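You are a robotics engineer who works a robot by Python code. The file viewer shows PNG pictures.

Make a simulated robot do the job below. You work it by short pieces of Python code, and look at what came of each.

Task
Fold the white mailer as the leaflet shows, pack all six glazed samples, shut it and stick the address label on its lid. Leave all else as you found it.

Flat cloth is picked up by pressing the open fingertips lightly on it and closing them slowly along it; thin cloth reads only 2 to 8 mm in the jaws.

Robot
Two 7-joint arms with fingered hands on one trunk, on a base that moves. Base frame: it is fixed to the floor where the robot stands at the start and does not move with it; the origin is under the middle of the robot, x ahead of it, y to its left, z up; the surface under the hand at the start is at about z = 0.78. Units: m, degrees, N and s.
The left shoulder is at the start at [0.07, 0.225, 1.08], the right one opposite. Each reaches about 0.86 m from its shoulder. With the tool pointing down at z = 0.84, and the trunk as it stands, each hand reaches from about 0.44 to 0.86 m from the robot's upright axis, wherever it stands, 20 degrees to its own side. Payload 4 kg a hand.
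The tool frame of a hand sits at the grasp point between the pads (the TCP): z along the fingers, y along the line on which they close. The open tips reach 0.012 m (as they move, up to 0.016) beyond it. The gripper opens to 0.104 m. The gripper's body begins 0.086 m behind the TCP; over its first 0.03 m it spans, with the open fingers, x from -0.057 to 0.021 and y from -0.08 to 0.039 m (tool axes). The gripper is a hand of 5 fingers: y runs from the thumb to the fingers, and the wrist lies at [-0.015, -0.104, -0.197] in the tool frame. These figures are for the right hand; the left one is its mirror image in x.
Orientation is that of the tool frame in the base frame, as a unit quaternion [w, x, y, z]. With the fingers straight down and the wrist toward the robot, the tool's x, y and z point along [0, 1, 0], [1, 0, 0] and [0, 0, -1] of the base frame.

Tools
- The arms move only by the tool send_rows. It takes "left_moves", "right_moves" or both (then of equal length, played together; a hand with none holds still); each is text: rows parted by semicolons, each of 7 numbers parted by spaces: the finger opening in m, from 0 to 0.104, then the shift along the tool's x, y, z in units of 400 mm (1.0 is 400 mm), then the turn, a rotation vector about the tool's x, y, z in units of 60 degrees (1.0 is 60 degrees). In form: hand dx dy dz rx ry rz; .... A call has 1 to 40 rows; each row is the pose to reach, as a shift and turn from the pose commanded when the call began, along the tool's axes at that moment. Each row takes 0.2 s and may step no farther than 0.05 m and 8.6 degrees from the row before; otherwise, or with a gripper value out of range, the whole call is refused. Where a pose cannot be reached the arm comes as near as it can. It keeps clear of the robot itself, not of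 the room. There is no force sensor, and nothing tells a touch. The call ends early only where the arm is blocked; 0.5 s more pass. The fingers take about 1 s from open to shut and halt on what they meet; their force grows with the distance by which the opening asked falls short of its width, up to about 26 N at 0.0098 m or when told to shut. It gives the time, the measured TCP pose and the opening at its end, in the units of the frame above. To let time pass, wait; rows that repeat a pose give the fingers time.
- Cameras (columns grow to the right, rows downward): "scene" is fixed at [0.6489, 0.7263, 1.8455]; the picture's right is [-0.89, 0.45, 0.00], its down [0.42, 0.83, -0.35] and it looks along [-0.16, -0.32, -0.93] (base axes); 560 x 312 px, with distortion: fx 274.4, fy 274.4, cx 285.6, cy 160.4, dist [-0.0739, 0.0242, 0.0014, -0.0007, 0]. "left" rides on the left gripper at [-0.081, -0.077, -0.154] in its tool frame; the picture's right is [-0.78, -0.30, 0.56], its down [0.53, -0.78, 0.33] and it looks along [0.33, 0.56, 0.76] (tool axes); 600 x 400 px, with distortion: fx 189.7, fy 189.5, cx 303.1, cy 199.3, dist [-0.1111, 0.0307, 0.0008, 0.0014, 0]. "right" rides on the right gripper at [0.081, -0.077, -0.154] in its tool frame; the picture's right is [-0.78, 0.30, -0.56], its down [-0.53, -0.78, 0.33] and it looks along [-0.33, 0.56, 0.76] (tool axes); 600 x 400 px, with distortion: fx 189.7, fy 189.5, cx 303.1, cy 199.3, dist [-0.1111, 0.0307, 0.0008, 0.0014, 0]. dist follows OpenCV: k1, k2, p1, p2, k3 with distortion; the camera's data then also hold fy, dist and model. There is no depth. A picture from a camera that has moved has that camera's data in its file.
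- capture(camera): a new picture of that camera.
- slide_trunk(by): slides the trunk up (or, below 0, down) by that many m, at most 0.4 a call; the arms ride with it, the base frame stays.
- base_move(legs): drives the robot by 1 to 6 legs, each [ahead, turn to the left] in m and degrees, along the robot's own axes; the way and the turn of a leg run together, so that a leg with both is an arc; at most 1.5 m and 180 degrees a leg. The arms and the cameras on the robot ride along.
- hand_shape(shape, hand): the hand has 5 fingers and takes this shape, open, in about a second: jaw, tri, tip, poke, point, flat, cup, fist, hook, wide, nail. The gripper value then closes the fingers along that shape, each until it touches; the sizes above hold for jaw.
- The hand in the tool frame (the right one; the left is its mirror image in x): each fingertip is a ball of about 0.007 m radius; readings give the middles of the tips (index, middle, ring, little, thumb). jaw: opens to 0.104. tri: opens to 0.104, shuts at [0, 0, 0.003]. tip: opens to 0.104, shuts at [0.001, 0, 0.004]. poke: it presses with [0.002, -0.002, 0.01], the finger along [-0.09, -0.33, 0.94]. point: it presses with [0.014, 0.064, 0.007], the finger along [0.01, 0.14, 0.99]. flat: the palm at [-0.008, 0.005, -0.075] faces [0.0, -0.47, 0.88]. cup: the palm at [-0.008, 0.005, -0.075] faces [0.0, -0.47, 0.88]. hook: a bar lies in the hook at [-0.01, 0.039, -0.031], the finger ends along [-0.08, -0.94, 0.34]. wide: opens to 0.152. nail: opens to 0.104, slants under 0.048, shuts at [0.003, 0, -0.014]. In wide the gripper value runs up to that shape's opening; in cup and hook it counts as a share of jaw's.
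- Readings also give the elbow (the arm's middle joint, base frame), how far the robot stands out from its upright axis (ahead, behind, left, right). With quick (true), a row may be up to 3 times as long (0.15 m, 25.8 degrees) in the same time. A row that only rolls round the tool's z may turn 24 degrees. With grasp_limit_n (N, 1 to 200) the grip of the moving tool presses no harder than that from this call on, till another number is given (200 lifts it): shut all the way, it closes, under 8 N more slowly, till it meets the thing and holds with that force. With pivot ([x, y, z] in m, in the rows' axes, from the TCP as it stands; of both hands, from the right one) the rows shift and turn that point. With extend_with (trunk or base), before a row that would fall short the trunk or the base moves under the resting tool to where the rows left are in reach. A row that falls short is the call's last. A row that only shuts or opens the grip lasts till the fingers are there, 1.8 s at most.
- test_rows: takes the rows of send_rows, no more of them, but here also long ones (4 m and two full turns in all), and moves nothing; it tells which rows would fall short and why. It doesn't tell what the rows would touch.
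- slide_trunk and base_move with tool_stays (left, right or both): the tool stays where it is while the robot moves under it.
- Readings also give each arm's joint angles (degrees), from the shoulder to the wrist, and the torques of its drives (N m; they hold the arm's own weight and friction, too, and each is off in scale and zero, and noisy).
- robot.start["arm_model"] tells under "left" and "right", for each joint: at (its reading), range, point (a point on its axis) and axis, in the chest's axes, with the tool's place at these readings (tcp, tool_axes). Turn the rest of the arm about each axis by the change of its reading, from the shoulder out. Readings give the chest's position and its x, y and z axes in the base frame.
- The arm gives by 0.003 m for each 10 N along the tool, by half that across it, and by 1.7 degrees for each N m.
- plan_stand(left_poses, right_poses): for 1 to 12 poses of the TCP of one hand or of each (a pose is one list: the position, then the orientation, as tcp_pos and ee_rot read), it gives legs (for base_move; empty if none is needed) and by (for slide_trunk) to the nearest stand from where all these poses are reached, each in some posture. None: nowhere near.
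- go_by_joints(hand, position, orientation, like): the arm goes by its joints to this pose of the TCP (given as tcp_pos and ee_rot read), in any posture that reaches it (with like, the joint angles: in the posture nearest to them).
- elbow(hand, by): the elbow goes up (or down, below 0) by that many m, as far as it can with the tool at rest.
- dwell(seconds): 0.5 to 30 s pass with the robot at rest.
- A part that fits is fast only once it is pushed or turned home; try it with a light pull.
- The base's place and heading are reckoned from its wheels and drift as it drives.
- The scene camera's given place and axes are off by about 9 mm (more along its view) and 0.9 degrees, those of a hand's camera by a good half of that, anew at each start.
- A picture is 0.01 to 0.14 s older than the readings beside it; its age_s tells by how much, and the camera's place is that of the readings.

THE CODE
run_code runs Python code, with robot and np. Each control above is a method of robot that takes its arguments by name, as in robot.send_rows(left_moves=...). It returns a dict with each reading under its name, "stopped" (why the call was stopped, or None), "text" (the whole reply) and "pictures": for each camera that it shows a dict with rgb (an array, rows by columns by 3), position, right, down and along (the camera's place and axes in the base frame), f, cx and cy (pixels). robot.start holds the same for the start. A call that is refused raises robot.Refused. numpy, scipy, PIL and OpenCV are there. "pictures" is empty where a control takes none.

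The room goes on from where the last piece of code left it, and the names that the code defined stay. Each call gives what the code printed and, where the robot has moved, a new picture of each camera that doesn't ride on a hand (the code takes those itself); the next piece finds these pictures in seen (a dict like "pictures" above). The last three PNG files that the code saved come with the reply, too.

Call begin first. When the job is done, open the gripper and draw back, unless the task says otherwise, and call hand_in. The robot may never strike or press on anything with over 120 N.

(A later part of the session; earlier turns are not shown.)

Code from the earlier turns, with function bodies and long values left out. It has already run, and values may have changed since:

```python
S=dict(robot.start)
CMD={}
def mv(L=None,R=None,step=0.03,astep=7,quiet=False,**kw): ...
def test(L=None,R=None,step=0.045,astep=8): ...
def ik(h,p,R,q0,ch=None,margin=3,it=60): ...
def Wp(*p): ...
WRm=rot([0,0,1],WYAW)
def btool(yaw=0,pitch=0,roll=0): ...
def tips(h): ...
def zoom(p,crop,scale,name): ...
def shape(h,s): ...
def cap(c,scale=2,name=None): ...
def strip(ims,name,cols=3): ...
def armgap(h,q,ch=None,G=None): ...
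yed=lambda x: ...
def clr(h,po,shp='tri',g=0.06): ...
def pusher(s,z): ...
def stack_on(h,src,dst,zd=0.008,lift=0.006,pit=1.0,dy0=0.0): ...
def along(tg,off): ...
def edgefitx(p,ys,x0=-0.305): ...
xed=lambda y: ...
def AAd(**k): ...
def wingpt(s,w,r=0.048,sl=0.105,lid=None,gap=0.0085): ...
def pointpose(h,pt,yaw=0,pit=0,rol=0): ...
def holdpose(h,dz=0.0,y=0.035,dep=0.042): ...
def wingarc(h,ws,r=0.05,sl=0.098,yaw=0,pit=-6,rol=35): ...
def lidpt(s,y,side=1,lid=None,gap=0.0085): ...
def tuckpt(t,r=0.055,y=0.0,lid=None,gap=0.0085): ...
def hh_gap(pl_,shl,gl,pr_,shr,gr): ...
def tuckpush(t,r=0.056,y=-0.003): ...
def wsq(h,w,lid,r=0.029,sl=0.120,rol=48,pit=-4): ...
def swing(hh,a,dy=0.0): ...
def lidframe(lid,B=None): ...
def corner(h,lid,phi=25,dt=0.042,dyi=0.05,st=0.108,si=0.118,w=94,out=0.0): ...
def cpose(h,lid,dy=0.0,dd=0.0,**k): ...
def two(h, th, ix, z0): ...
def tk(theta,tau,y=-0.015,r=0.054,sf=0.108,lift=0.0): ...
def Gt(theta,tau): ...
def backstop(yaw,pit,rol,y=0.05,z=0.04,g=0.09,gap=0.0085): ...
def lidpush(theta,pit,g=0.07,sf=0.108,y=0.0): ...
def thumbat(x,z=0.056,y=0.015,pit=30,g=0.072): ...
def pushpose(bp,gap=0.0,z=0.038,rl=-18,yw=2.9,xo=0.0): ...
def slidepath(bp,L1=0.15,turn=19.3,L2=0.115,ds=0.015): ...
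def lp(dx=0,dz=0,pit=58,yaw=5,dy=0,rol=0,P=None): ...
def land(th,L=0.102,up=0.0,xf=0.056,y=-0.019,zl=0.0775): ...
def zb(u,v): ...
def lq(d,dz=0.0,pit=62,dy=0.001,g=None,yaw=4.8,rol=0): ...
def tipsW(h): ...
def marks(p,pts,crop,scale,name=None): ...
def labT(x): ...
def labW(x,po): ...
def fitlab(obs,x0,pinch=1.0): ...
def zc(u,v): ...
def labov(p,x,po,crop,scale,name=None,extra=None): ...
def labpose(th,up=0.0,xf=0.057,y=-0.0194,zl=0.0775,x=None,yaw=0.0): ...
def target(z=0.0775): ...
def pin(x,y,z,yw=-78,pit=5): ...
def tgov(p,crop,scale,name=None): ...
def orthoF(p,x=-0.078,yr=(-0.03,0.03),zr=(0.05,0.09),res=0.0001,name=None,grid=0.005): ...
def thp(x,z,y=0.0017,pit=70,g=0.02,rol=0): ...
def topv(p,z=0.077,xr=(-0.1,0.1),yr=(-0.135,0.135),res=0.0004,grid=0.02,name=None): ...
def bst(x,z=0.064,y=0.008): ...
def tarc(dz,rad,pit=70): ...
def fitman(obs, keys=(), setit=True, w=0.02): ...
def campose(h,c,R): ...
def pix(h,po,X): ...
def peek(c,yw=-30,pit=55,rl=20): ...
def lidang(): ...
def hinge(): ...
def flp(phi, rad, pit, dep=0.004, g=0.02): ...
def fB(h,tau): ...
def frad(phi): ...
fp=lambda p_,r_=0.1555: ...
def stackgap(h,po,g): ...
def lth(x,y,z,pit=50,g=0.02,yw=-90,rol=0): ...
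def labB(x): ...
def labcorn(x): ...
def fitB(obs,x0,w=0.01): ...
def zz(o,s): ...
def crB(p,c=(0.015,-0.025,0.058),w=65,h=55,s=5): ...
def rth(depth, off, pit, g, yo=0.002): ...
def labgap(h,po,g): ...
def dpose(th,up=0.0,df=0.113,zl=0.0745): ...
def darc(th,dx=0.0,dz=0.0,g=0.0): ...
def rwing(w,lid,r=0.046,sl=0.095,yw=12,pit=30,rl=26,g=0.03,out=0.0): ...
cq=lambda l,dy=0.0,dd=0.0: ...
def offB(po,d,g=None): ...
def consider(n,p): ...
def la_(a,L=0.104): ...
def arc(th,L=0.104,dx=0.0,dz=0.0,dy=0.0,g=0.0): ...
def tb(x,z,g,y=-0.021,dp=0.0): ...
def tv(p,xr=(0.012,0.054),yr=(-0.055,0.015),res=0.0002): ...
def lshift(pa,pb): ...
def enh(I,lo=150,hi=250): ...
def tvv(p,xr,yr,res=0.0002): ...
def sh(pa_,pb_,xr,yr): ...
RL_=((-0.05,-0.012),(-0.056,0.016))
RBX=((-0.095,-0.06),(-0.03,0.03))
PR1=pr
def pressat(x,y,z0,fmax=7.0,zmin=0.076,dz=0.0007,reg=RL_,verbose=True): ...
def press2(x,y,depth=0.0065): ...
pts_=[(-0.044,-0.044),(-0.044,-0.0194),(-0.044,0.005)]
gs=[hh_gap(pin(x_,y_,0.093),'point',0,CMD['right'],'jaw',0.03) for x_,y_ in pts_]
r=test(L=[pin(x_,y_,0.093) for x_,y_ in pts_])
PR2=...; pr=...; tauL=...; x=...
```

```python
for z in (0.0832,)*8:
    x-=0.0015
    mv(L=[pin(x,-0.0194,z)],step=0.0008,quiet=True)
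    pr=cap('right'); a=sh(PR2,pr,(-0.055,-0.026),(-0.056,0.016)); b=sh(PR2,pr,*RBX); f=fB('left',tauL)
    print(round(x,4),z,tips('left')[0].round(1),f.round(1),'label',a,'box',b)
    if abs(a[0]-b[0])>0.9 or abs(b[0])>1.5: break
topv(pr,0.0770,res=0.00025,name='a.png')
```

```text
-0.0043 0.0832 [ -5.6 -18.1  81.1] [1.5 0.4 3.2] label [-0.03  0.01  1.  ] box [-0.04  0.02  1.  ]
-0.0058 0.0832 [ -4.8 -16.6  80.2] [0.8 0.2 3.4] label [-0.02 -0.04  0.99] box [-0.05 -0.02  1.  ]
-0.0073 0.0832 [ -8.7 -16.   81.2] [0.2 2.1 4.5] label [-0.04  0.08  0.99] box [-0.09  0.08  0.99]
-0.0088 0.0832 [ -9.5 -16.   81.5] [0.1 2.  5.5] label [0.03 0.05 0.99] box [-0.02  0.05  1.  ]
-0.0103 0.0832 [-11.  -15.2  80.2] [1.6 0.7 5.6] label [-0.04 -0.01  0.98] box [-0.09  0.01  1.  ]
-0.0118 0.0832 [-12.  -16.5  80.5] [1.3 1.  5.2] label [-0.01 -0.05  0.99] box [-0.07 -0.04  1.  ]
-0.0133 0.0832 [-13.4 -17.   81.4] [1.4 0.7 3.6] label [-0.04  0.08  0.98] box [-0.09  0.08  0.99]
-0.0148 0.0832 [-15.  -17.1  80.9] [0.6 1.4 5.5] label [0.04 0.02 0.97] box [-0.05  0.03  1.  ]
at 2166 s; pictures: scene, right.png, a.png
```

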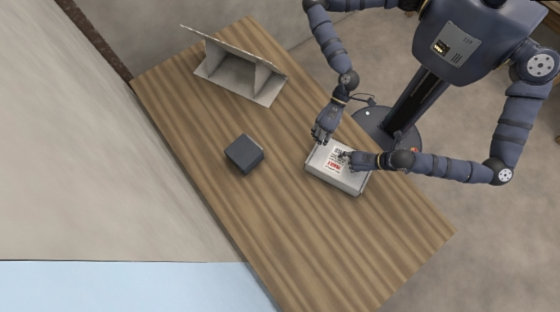

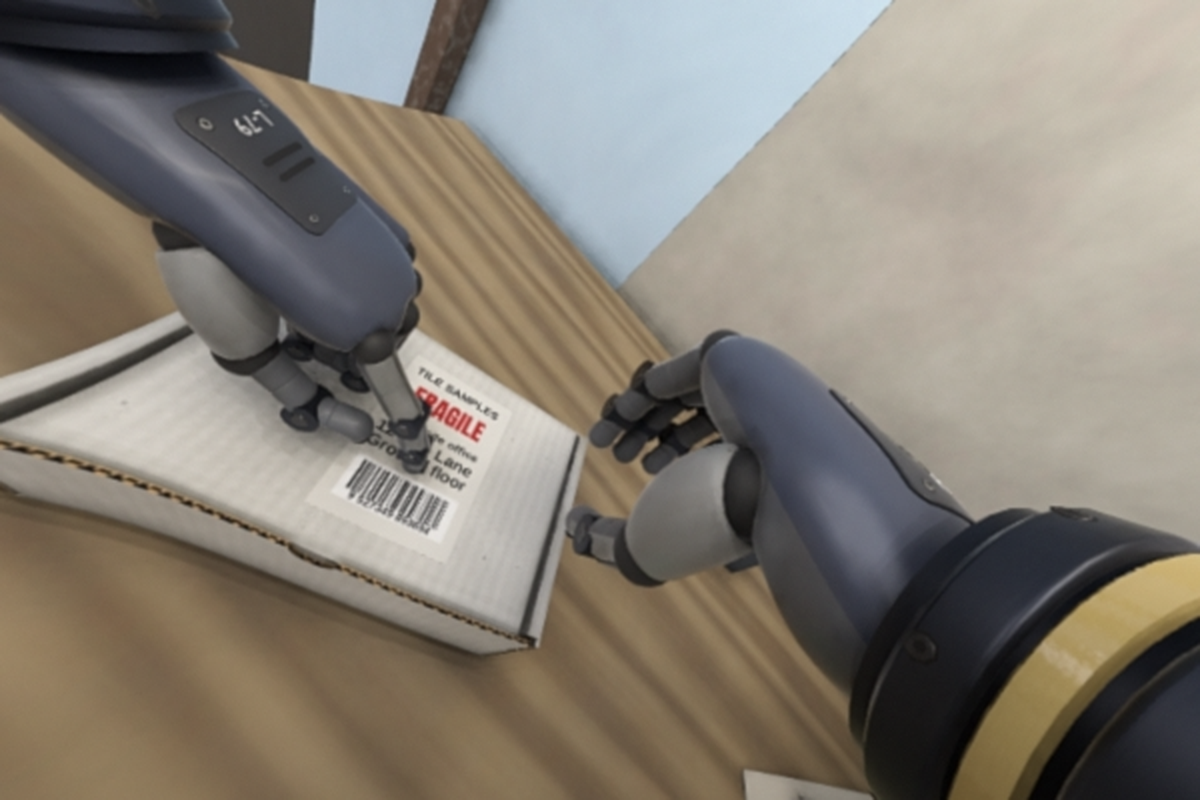

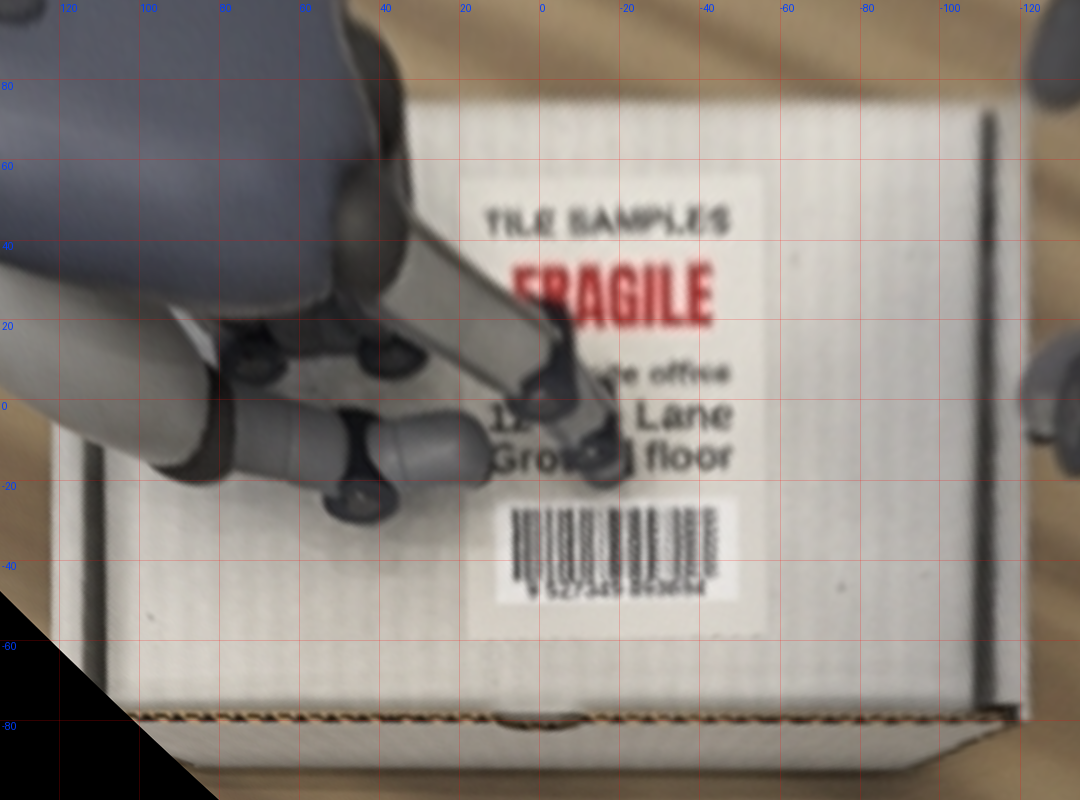

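```python
mv(L=[pin(x,-0.0194,0.088),pin(x,-0.0194,0.10)],step=0.003,quiet=True)
w=pin(0.03,0.12,0.16)
r=test(L=[pin(0.0,0.03,0.14),w])
if 'every row' in r['text']: mv(L=[pin(0.0,0.03,0.14),w],step=0.02)
robot.dwell(seconds=3)
pr=cap('right'); pl=cap('left'); ps=cap('scene')
s0=robot.start['pictures']['scene']
strip([zoom(s0,(120,10,470,312),2,None),zoom(ps,(120,10,470,312),2,None)],'a.png',2)
zoom(pl,(250,30,550,300),3.5,'b.png'); zoom(pr,(0,100,330,350),3.5,'c.png')
```

```text
5 rows: every row is in reach
left fingertips at the last pose, as now bent (base frame): [[0.247, 0.63, 0.937], [0.213, 0.699, 0.988], [0.221, 0.712, 0.994], [0.23, 0.721, 0.998], [0.221, 0.651, 0.962]]
left p [0.2125 0.6828 0.9319] err mm [-3.2 -0.8 -2.6] deg 0.3 gap 0.096 q [53.0, 50.0, -59.3, 100.1, 83.5, -55.4, -23.9] elb [-0.1472, 0.9047, 1.101]
at 2173 s; pictures: scene, a.png, b.png, c.png
```

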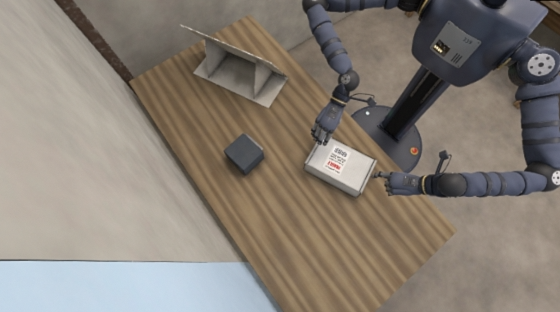

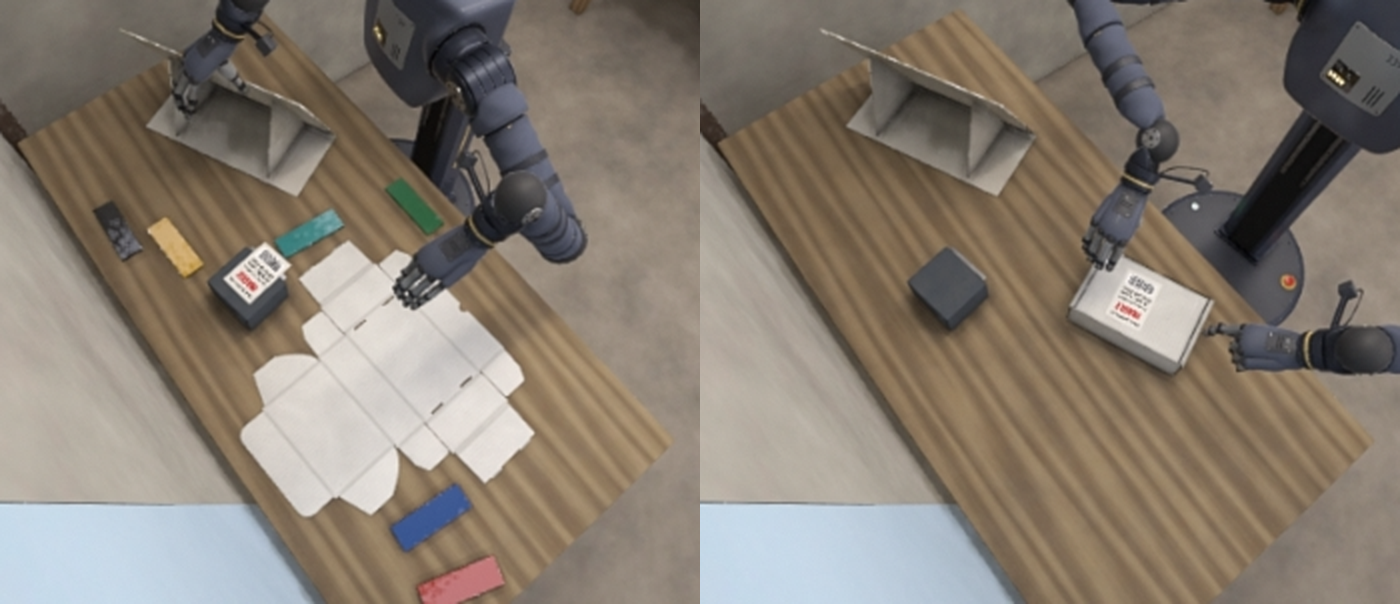

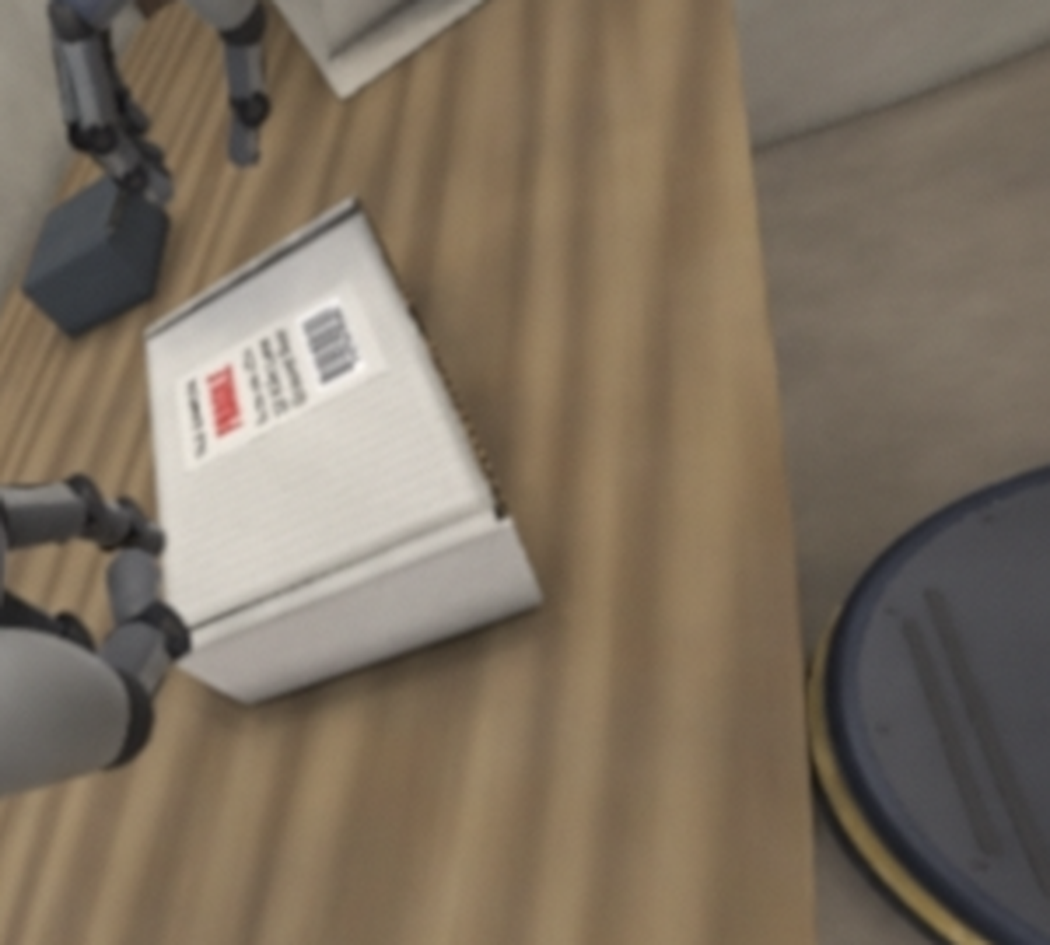

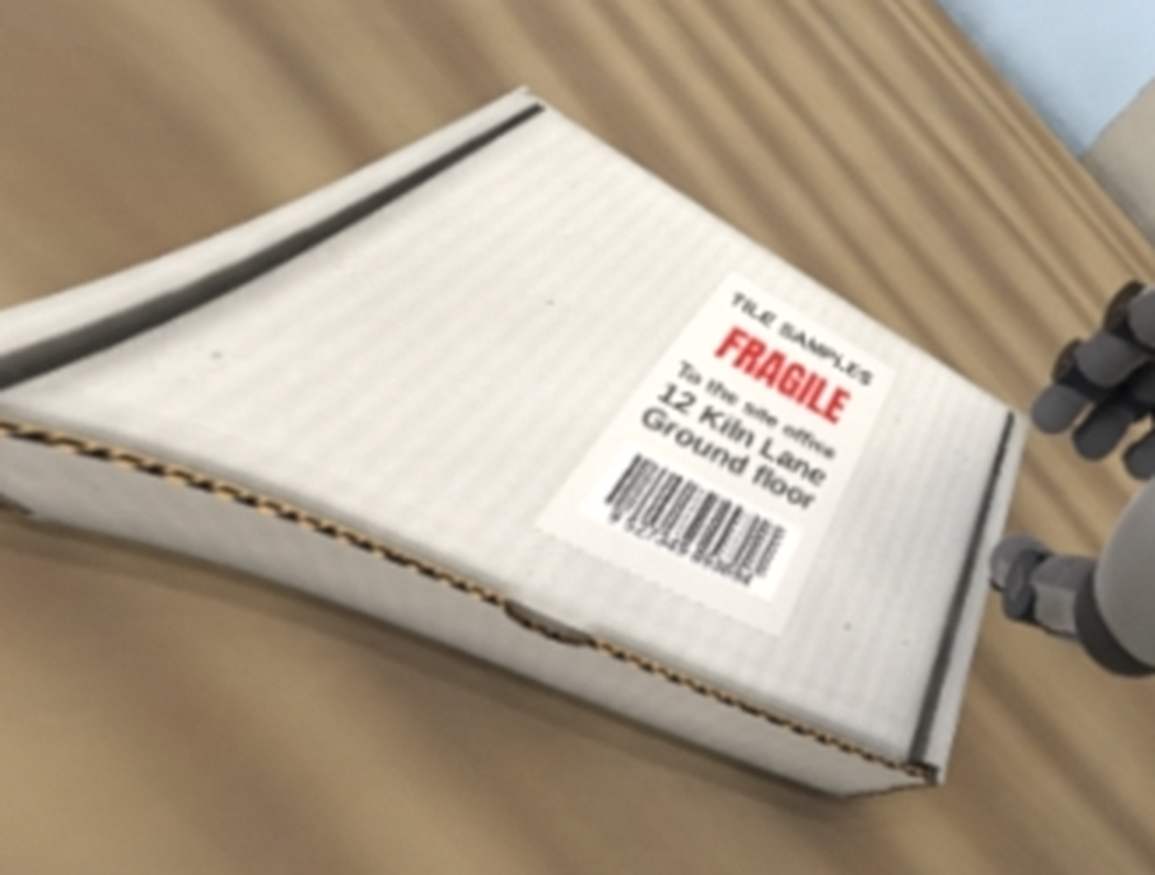

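```python
shape('left','jaw'); CMD['left'][2]=0.104
wl=(CMD['left'][0]+WRm@np.array([-0.03,0.07,0.09]),CMD['left'][1],0.104)
wr1=(CMD['right'][0]+np.array([0,0,0.05]),CMD['right'][1],0.06)
wr=(Wp([-0.10,-0.21,0.26]),btool(0,30,0),0.104)
print(clr('right',wr[:2],'jaw',0.104),hh_gap(wl,'jaw',0.104,wr,'jaw',0.104))
q,e=ik('right',wr[0],wr[1],np.array(S['right_joint angles'])); print(e,armgap('right',q))
r=test(L=[wl,wl],R=[wr1,wr])
if 'every row' in r['text']:
    mv(L=[wl,wl],R=[wr1,wr],step=0.02,grasp_limit_n=200)
robot.dwell(seconds=10)
pr=cap('right'); pl=cap('left'); ps=cap('scene')
zoom(ps,(160,10,470,260),3.5,'a.png'); zoom(pr,(0,100,400,400),3,'b.png'); zoom(pl,(250,30,550,330),3,'c.png')
```

```text
left jaw 0.0956 [[-0.0053, 0.0574, 0.003], [0.0111, 0.0546, 0.0038], [0.0267, 0.0503, 0.0027], [0.0417, 0.045, -0.0141], [-0.0006, -0.0547, 0.0032]]
(427, 244, 191) ('i2', 'itip', 348)
3.0144873083122185e-05 {'leaf': 208, 'box': 305, 'low': 329, 'elb': [-0.43, -0.55, 0.42]}
6 rows: every row is in reach
left fingertips at the last pose, as now bent (base frame): [[0.205, 0.699, 1.024], [0.217, 0.711, 1.023], [0.226, 0.725, 1.026], [0.234, 0.738, 1.044], [0.129, 0.786, 1.015]]
right fingertips at the last pose, as now bent (base frame): [[0.335, 0.35, 1.047], [0.344, 0.335, 1.047], [0.351, 0.321, 1.051], [0.355, 0.305, 1.062], [0.304, 0.324, 1.026]]
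left p [0.1698 0.7465 1.0236] err mm [-0.7  1.6 -0.9] deg 0.1 gap 0.0965 q [58.4, 62.7, -53.4, 105.7, 97.0, -63.4, -27.7] elb [-0.1954, 0.9316, 1.1556]
right p [0.32   0.3327 1.0407] err mm [ 0.8 -2.   0.7] deg 0.3 gap 0.0976 q [78.5, 71.3, -92.2, 130.2, 14.0, -45.1, 77.3] elb [0.0765, -0.0742, 1.2035]
at 2189 s; pictures: scene, a.png, b.png, c.png
```

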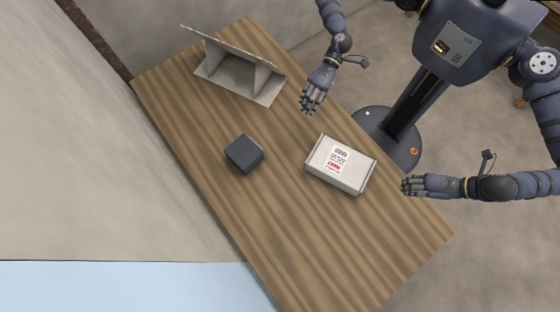

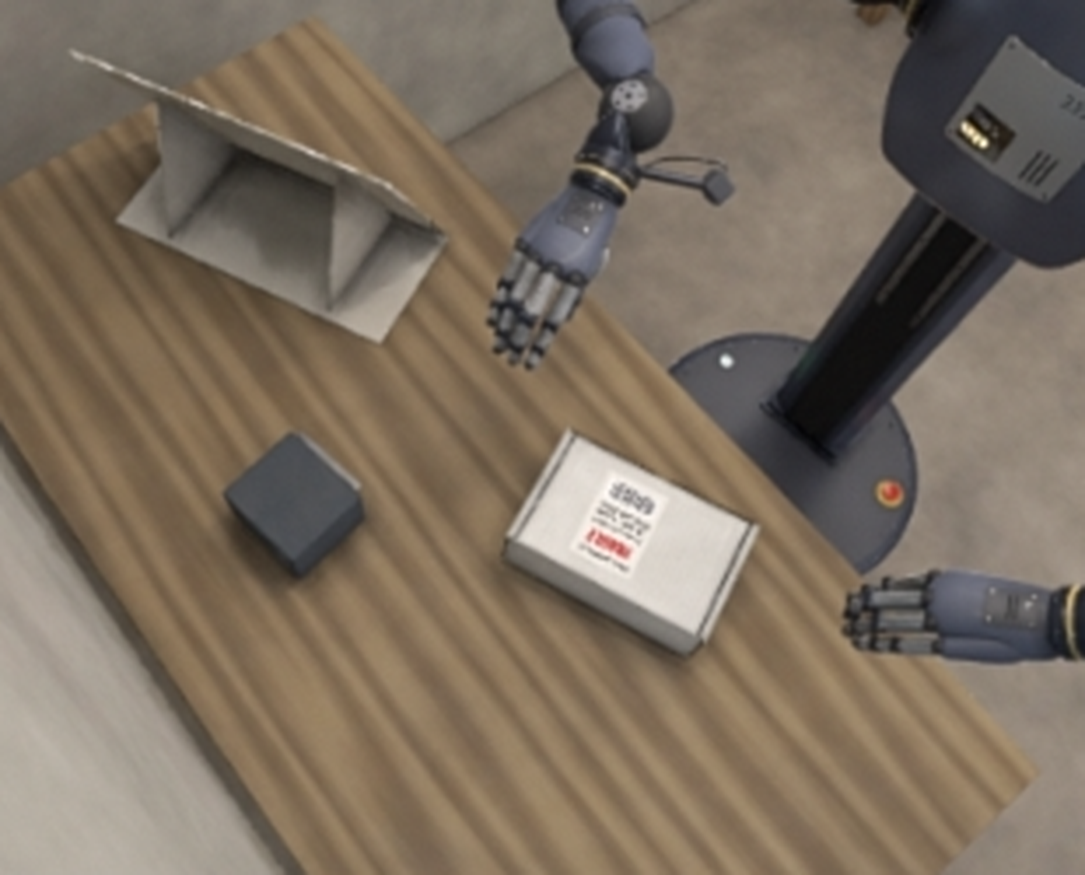

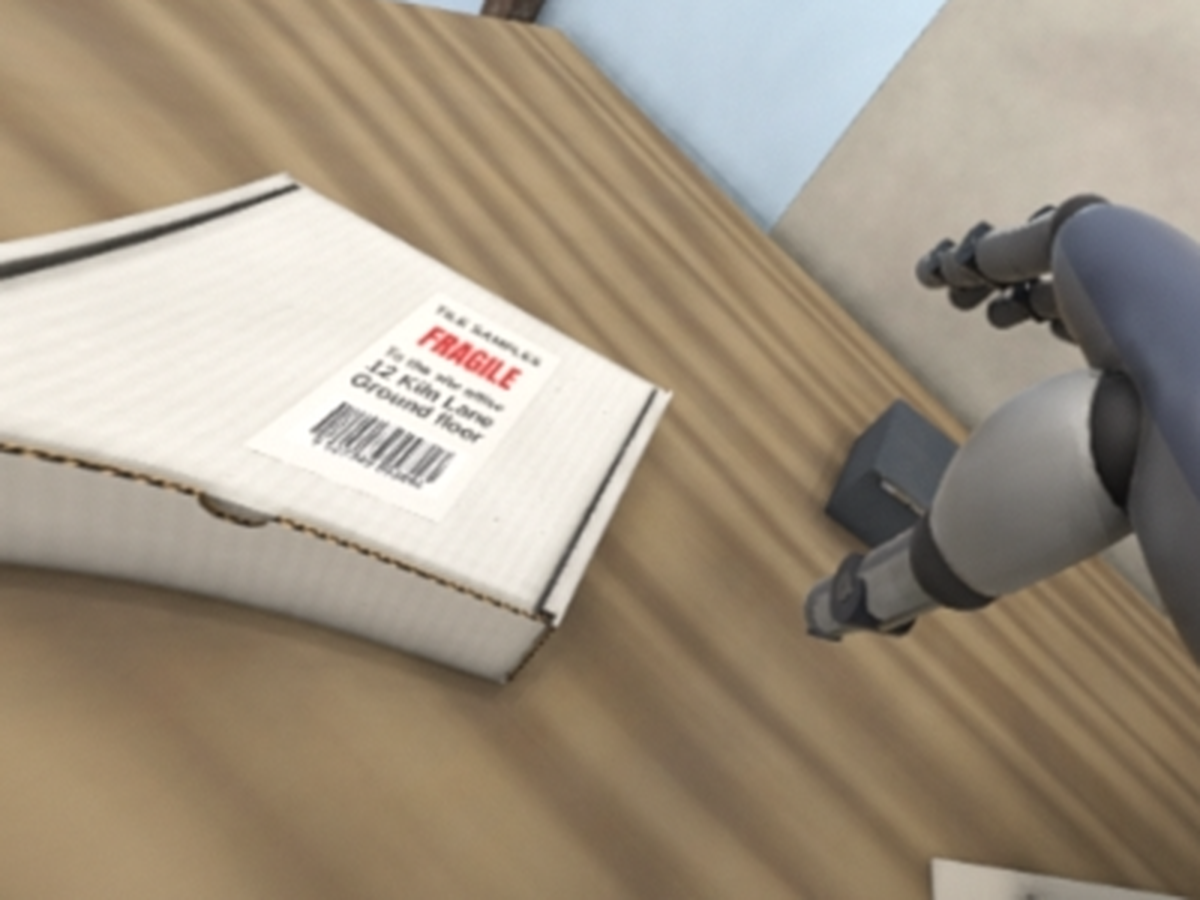

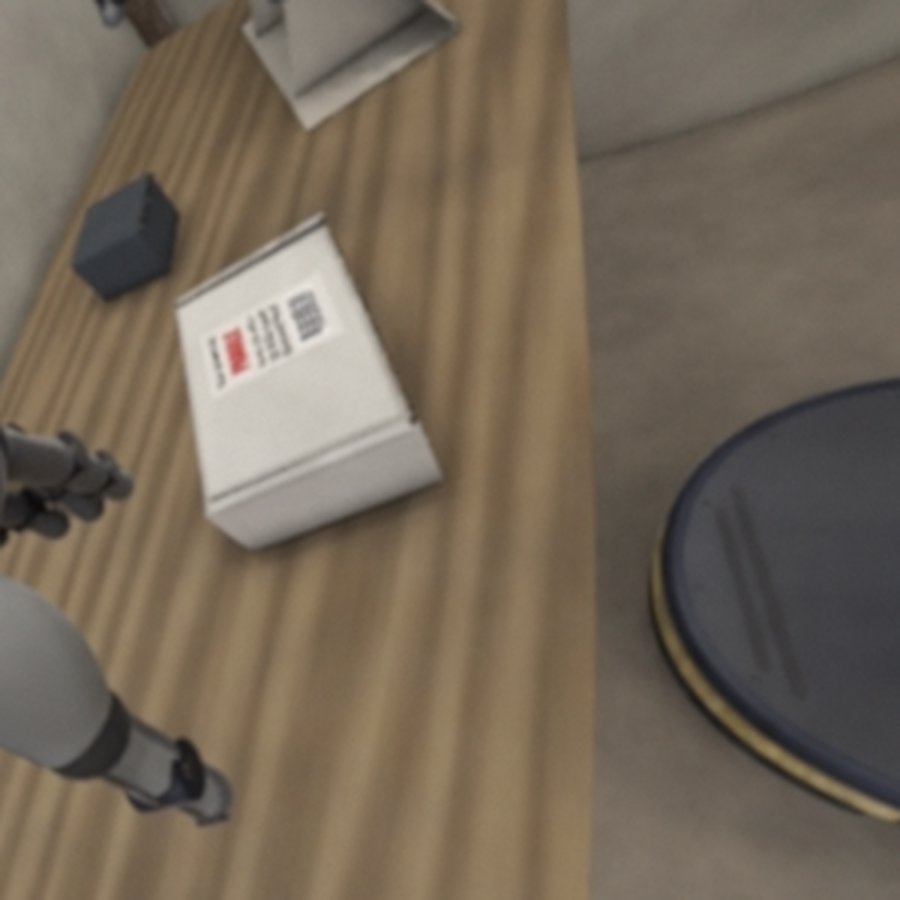

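Request:
hand_in()

```text
Handed in.
```

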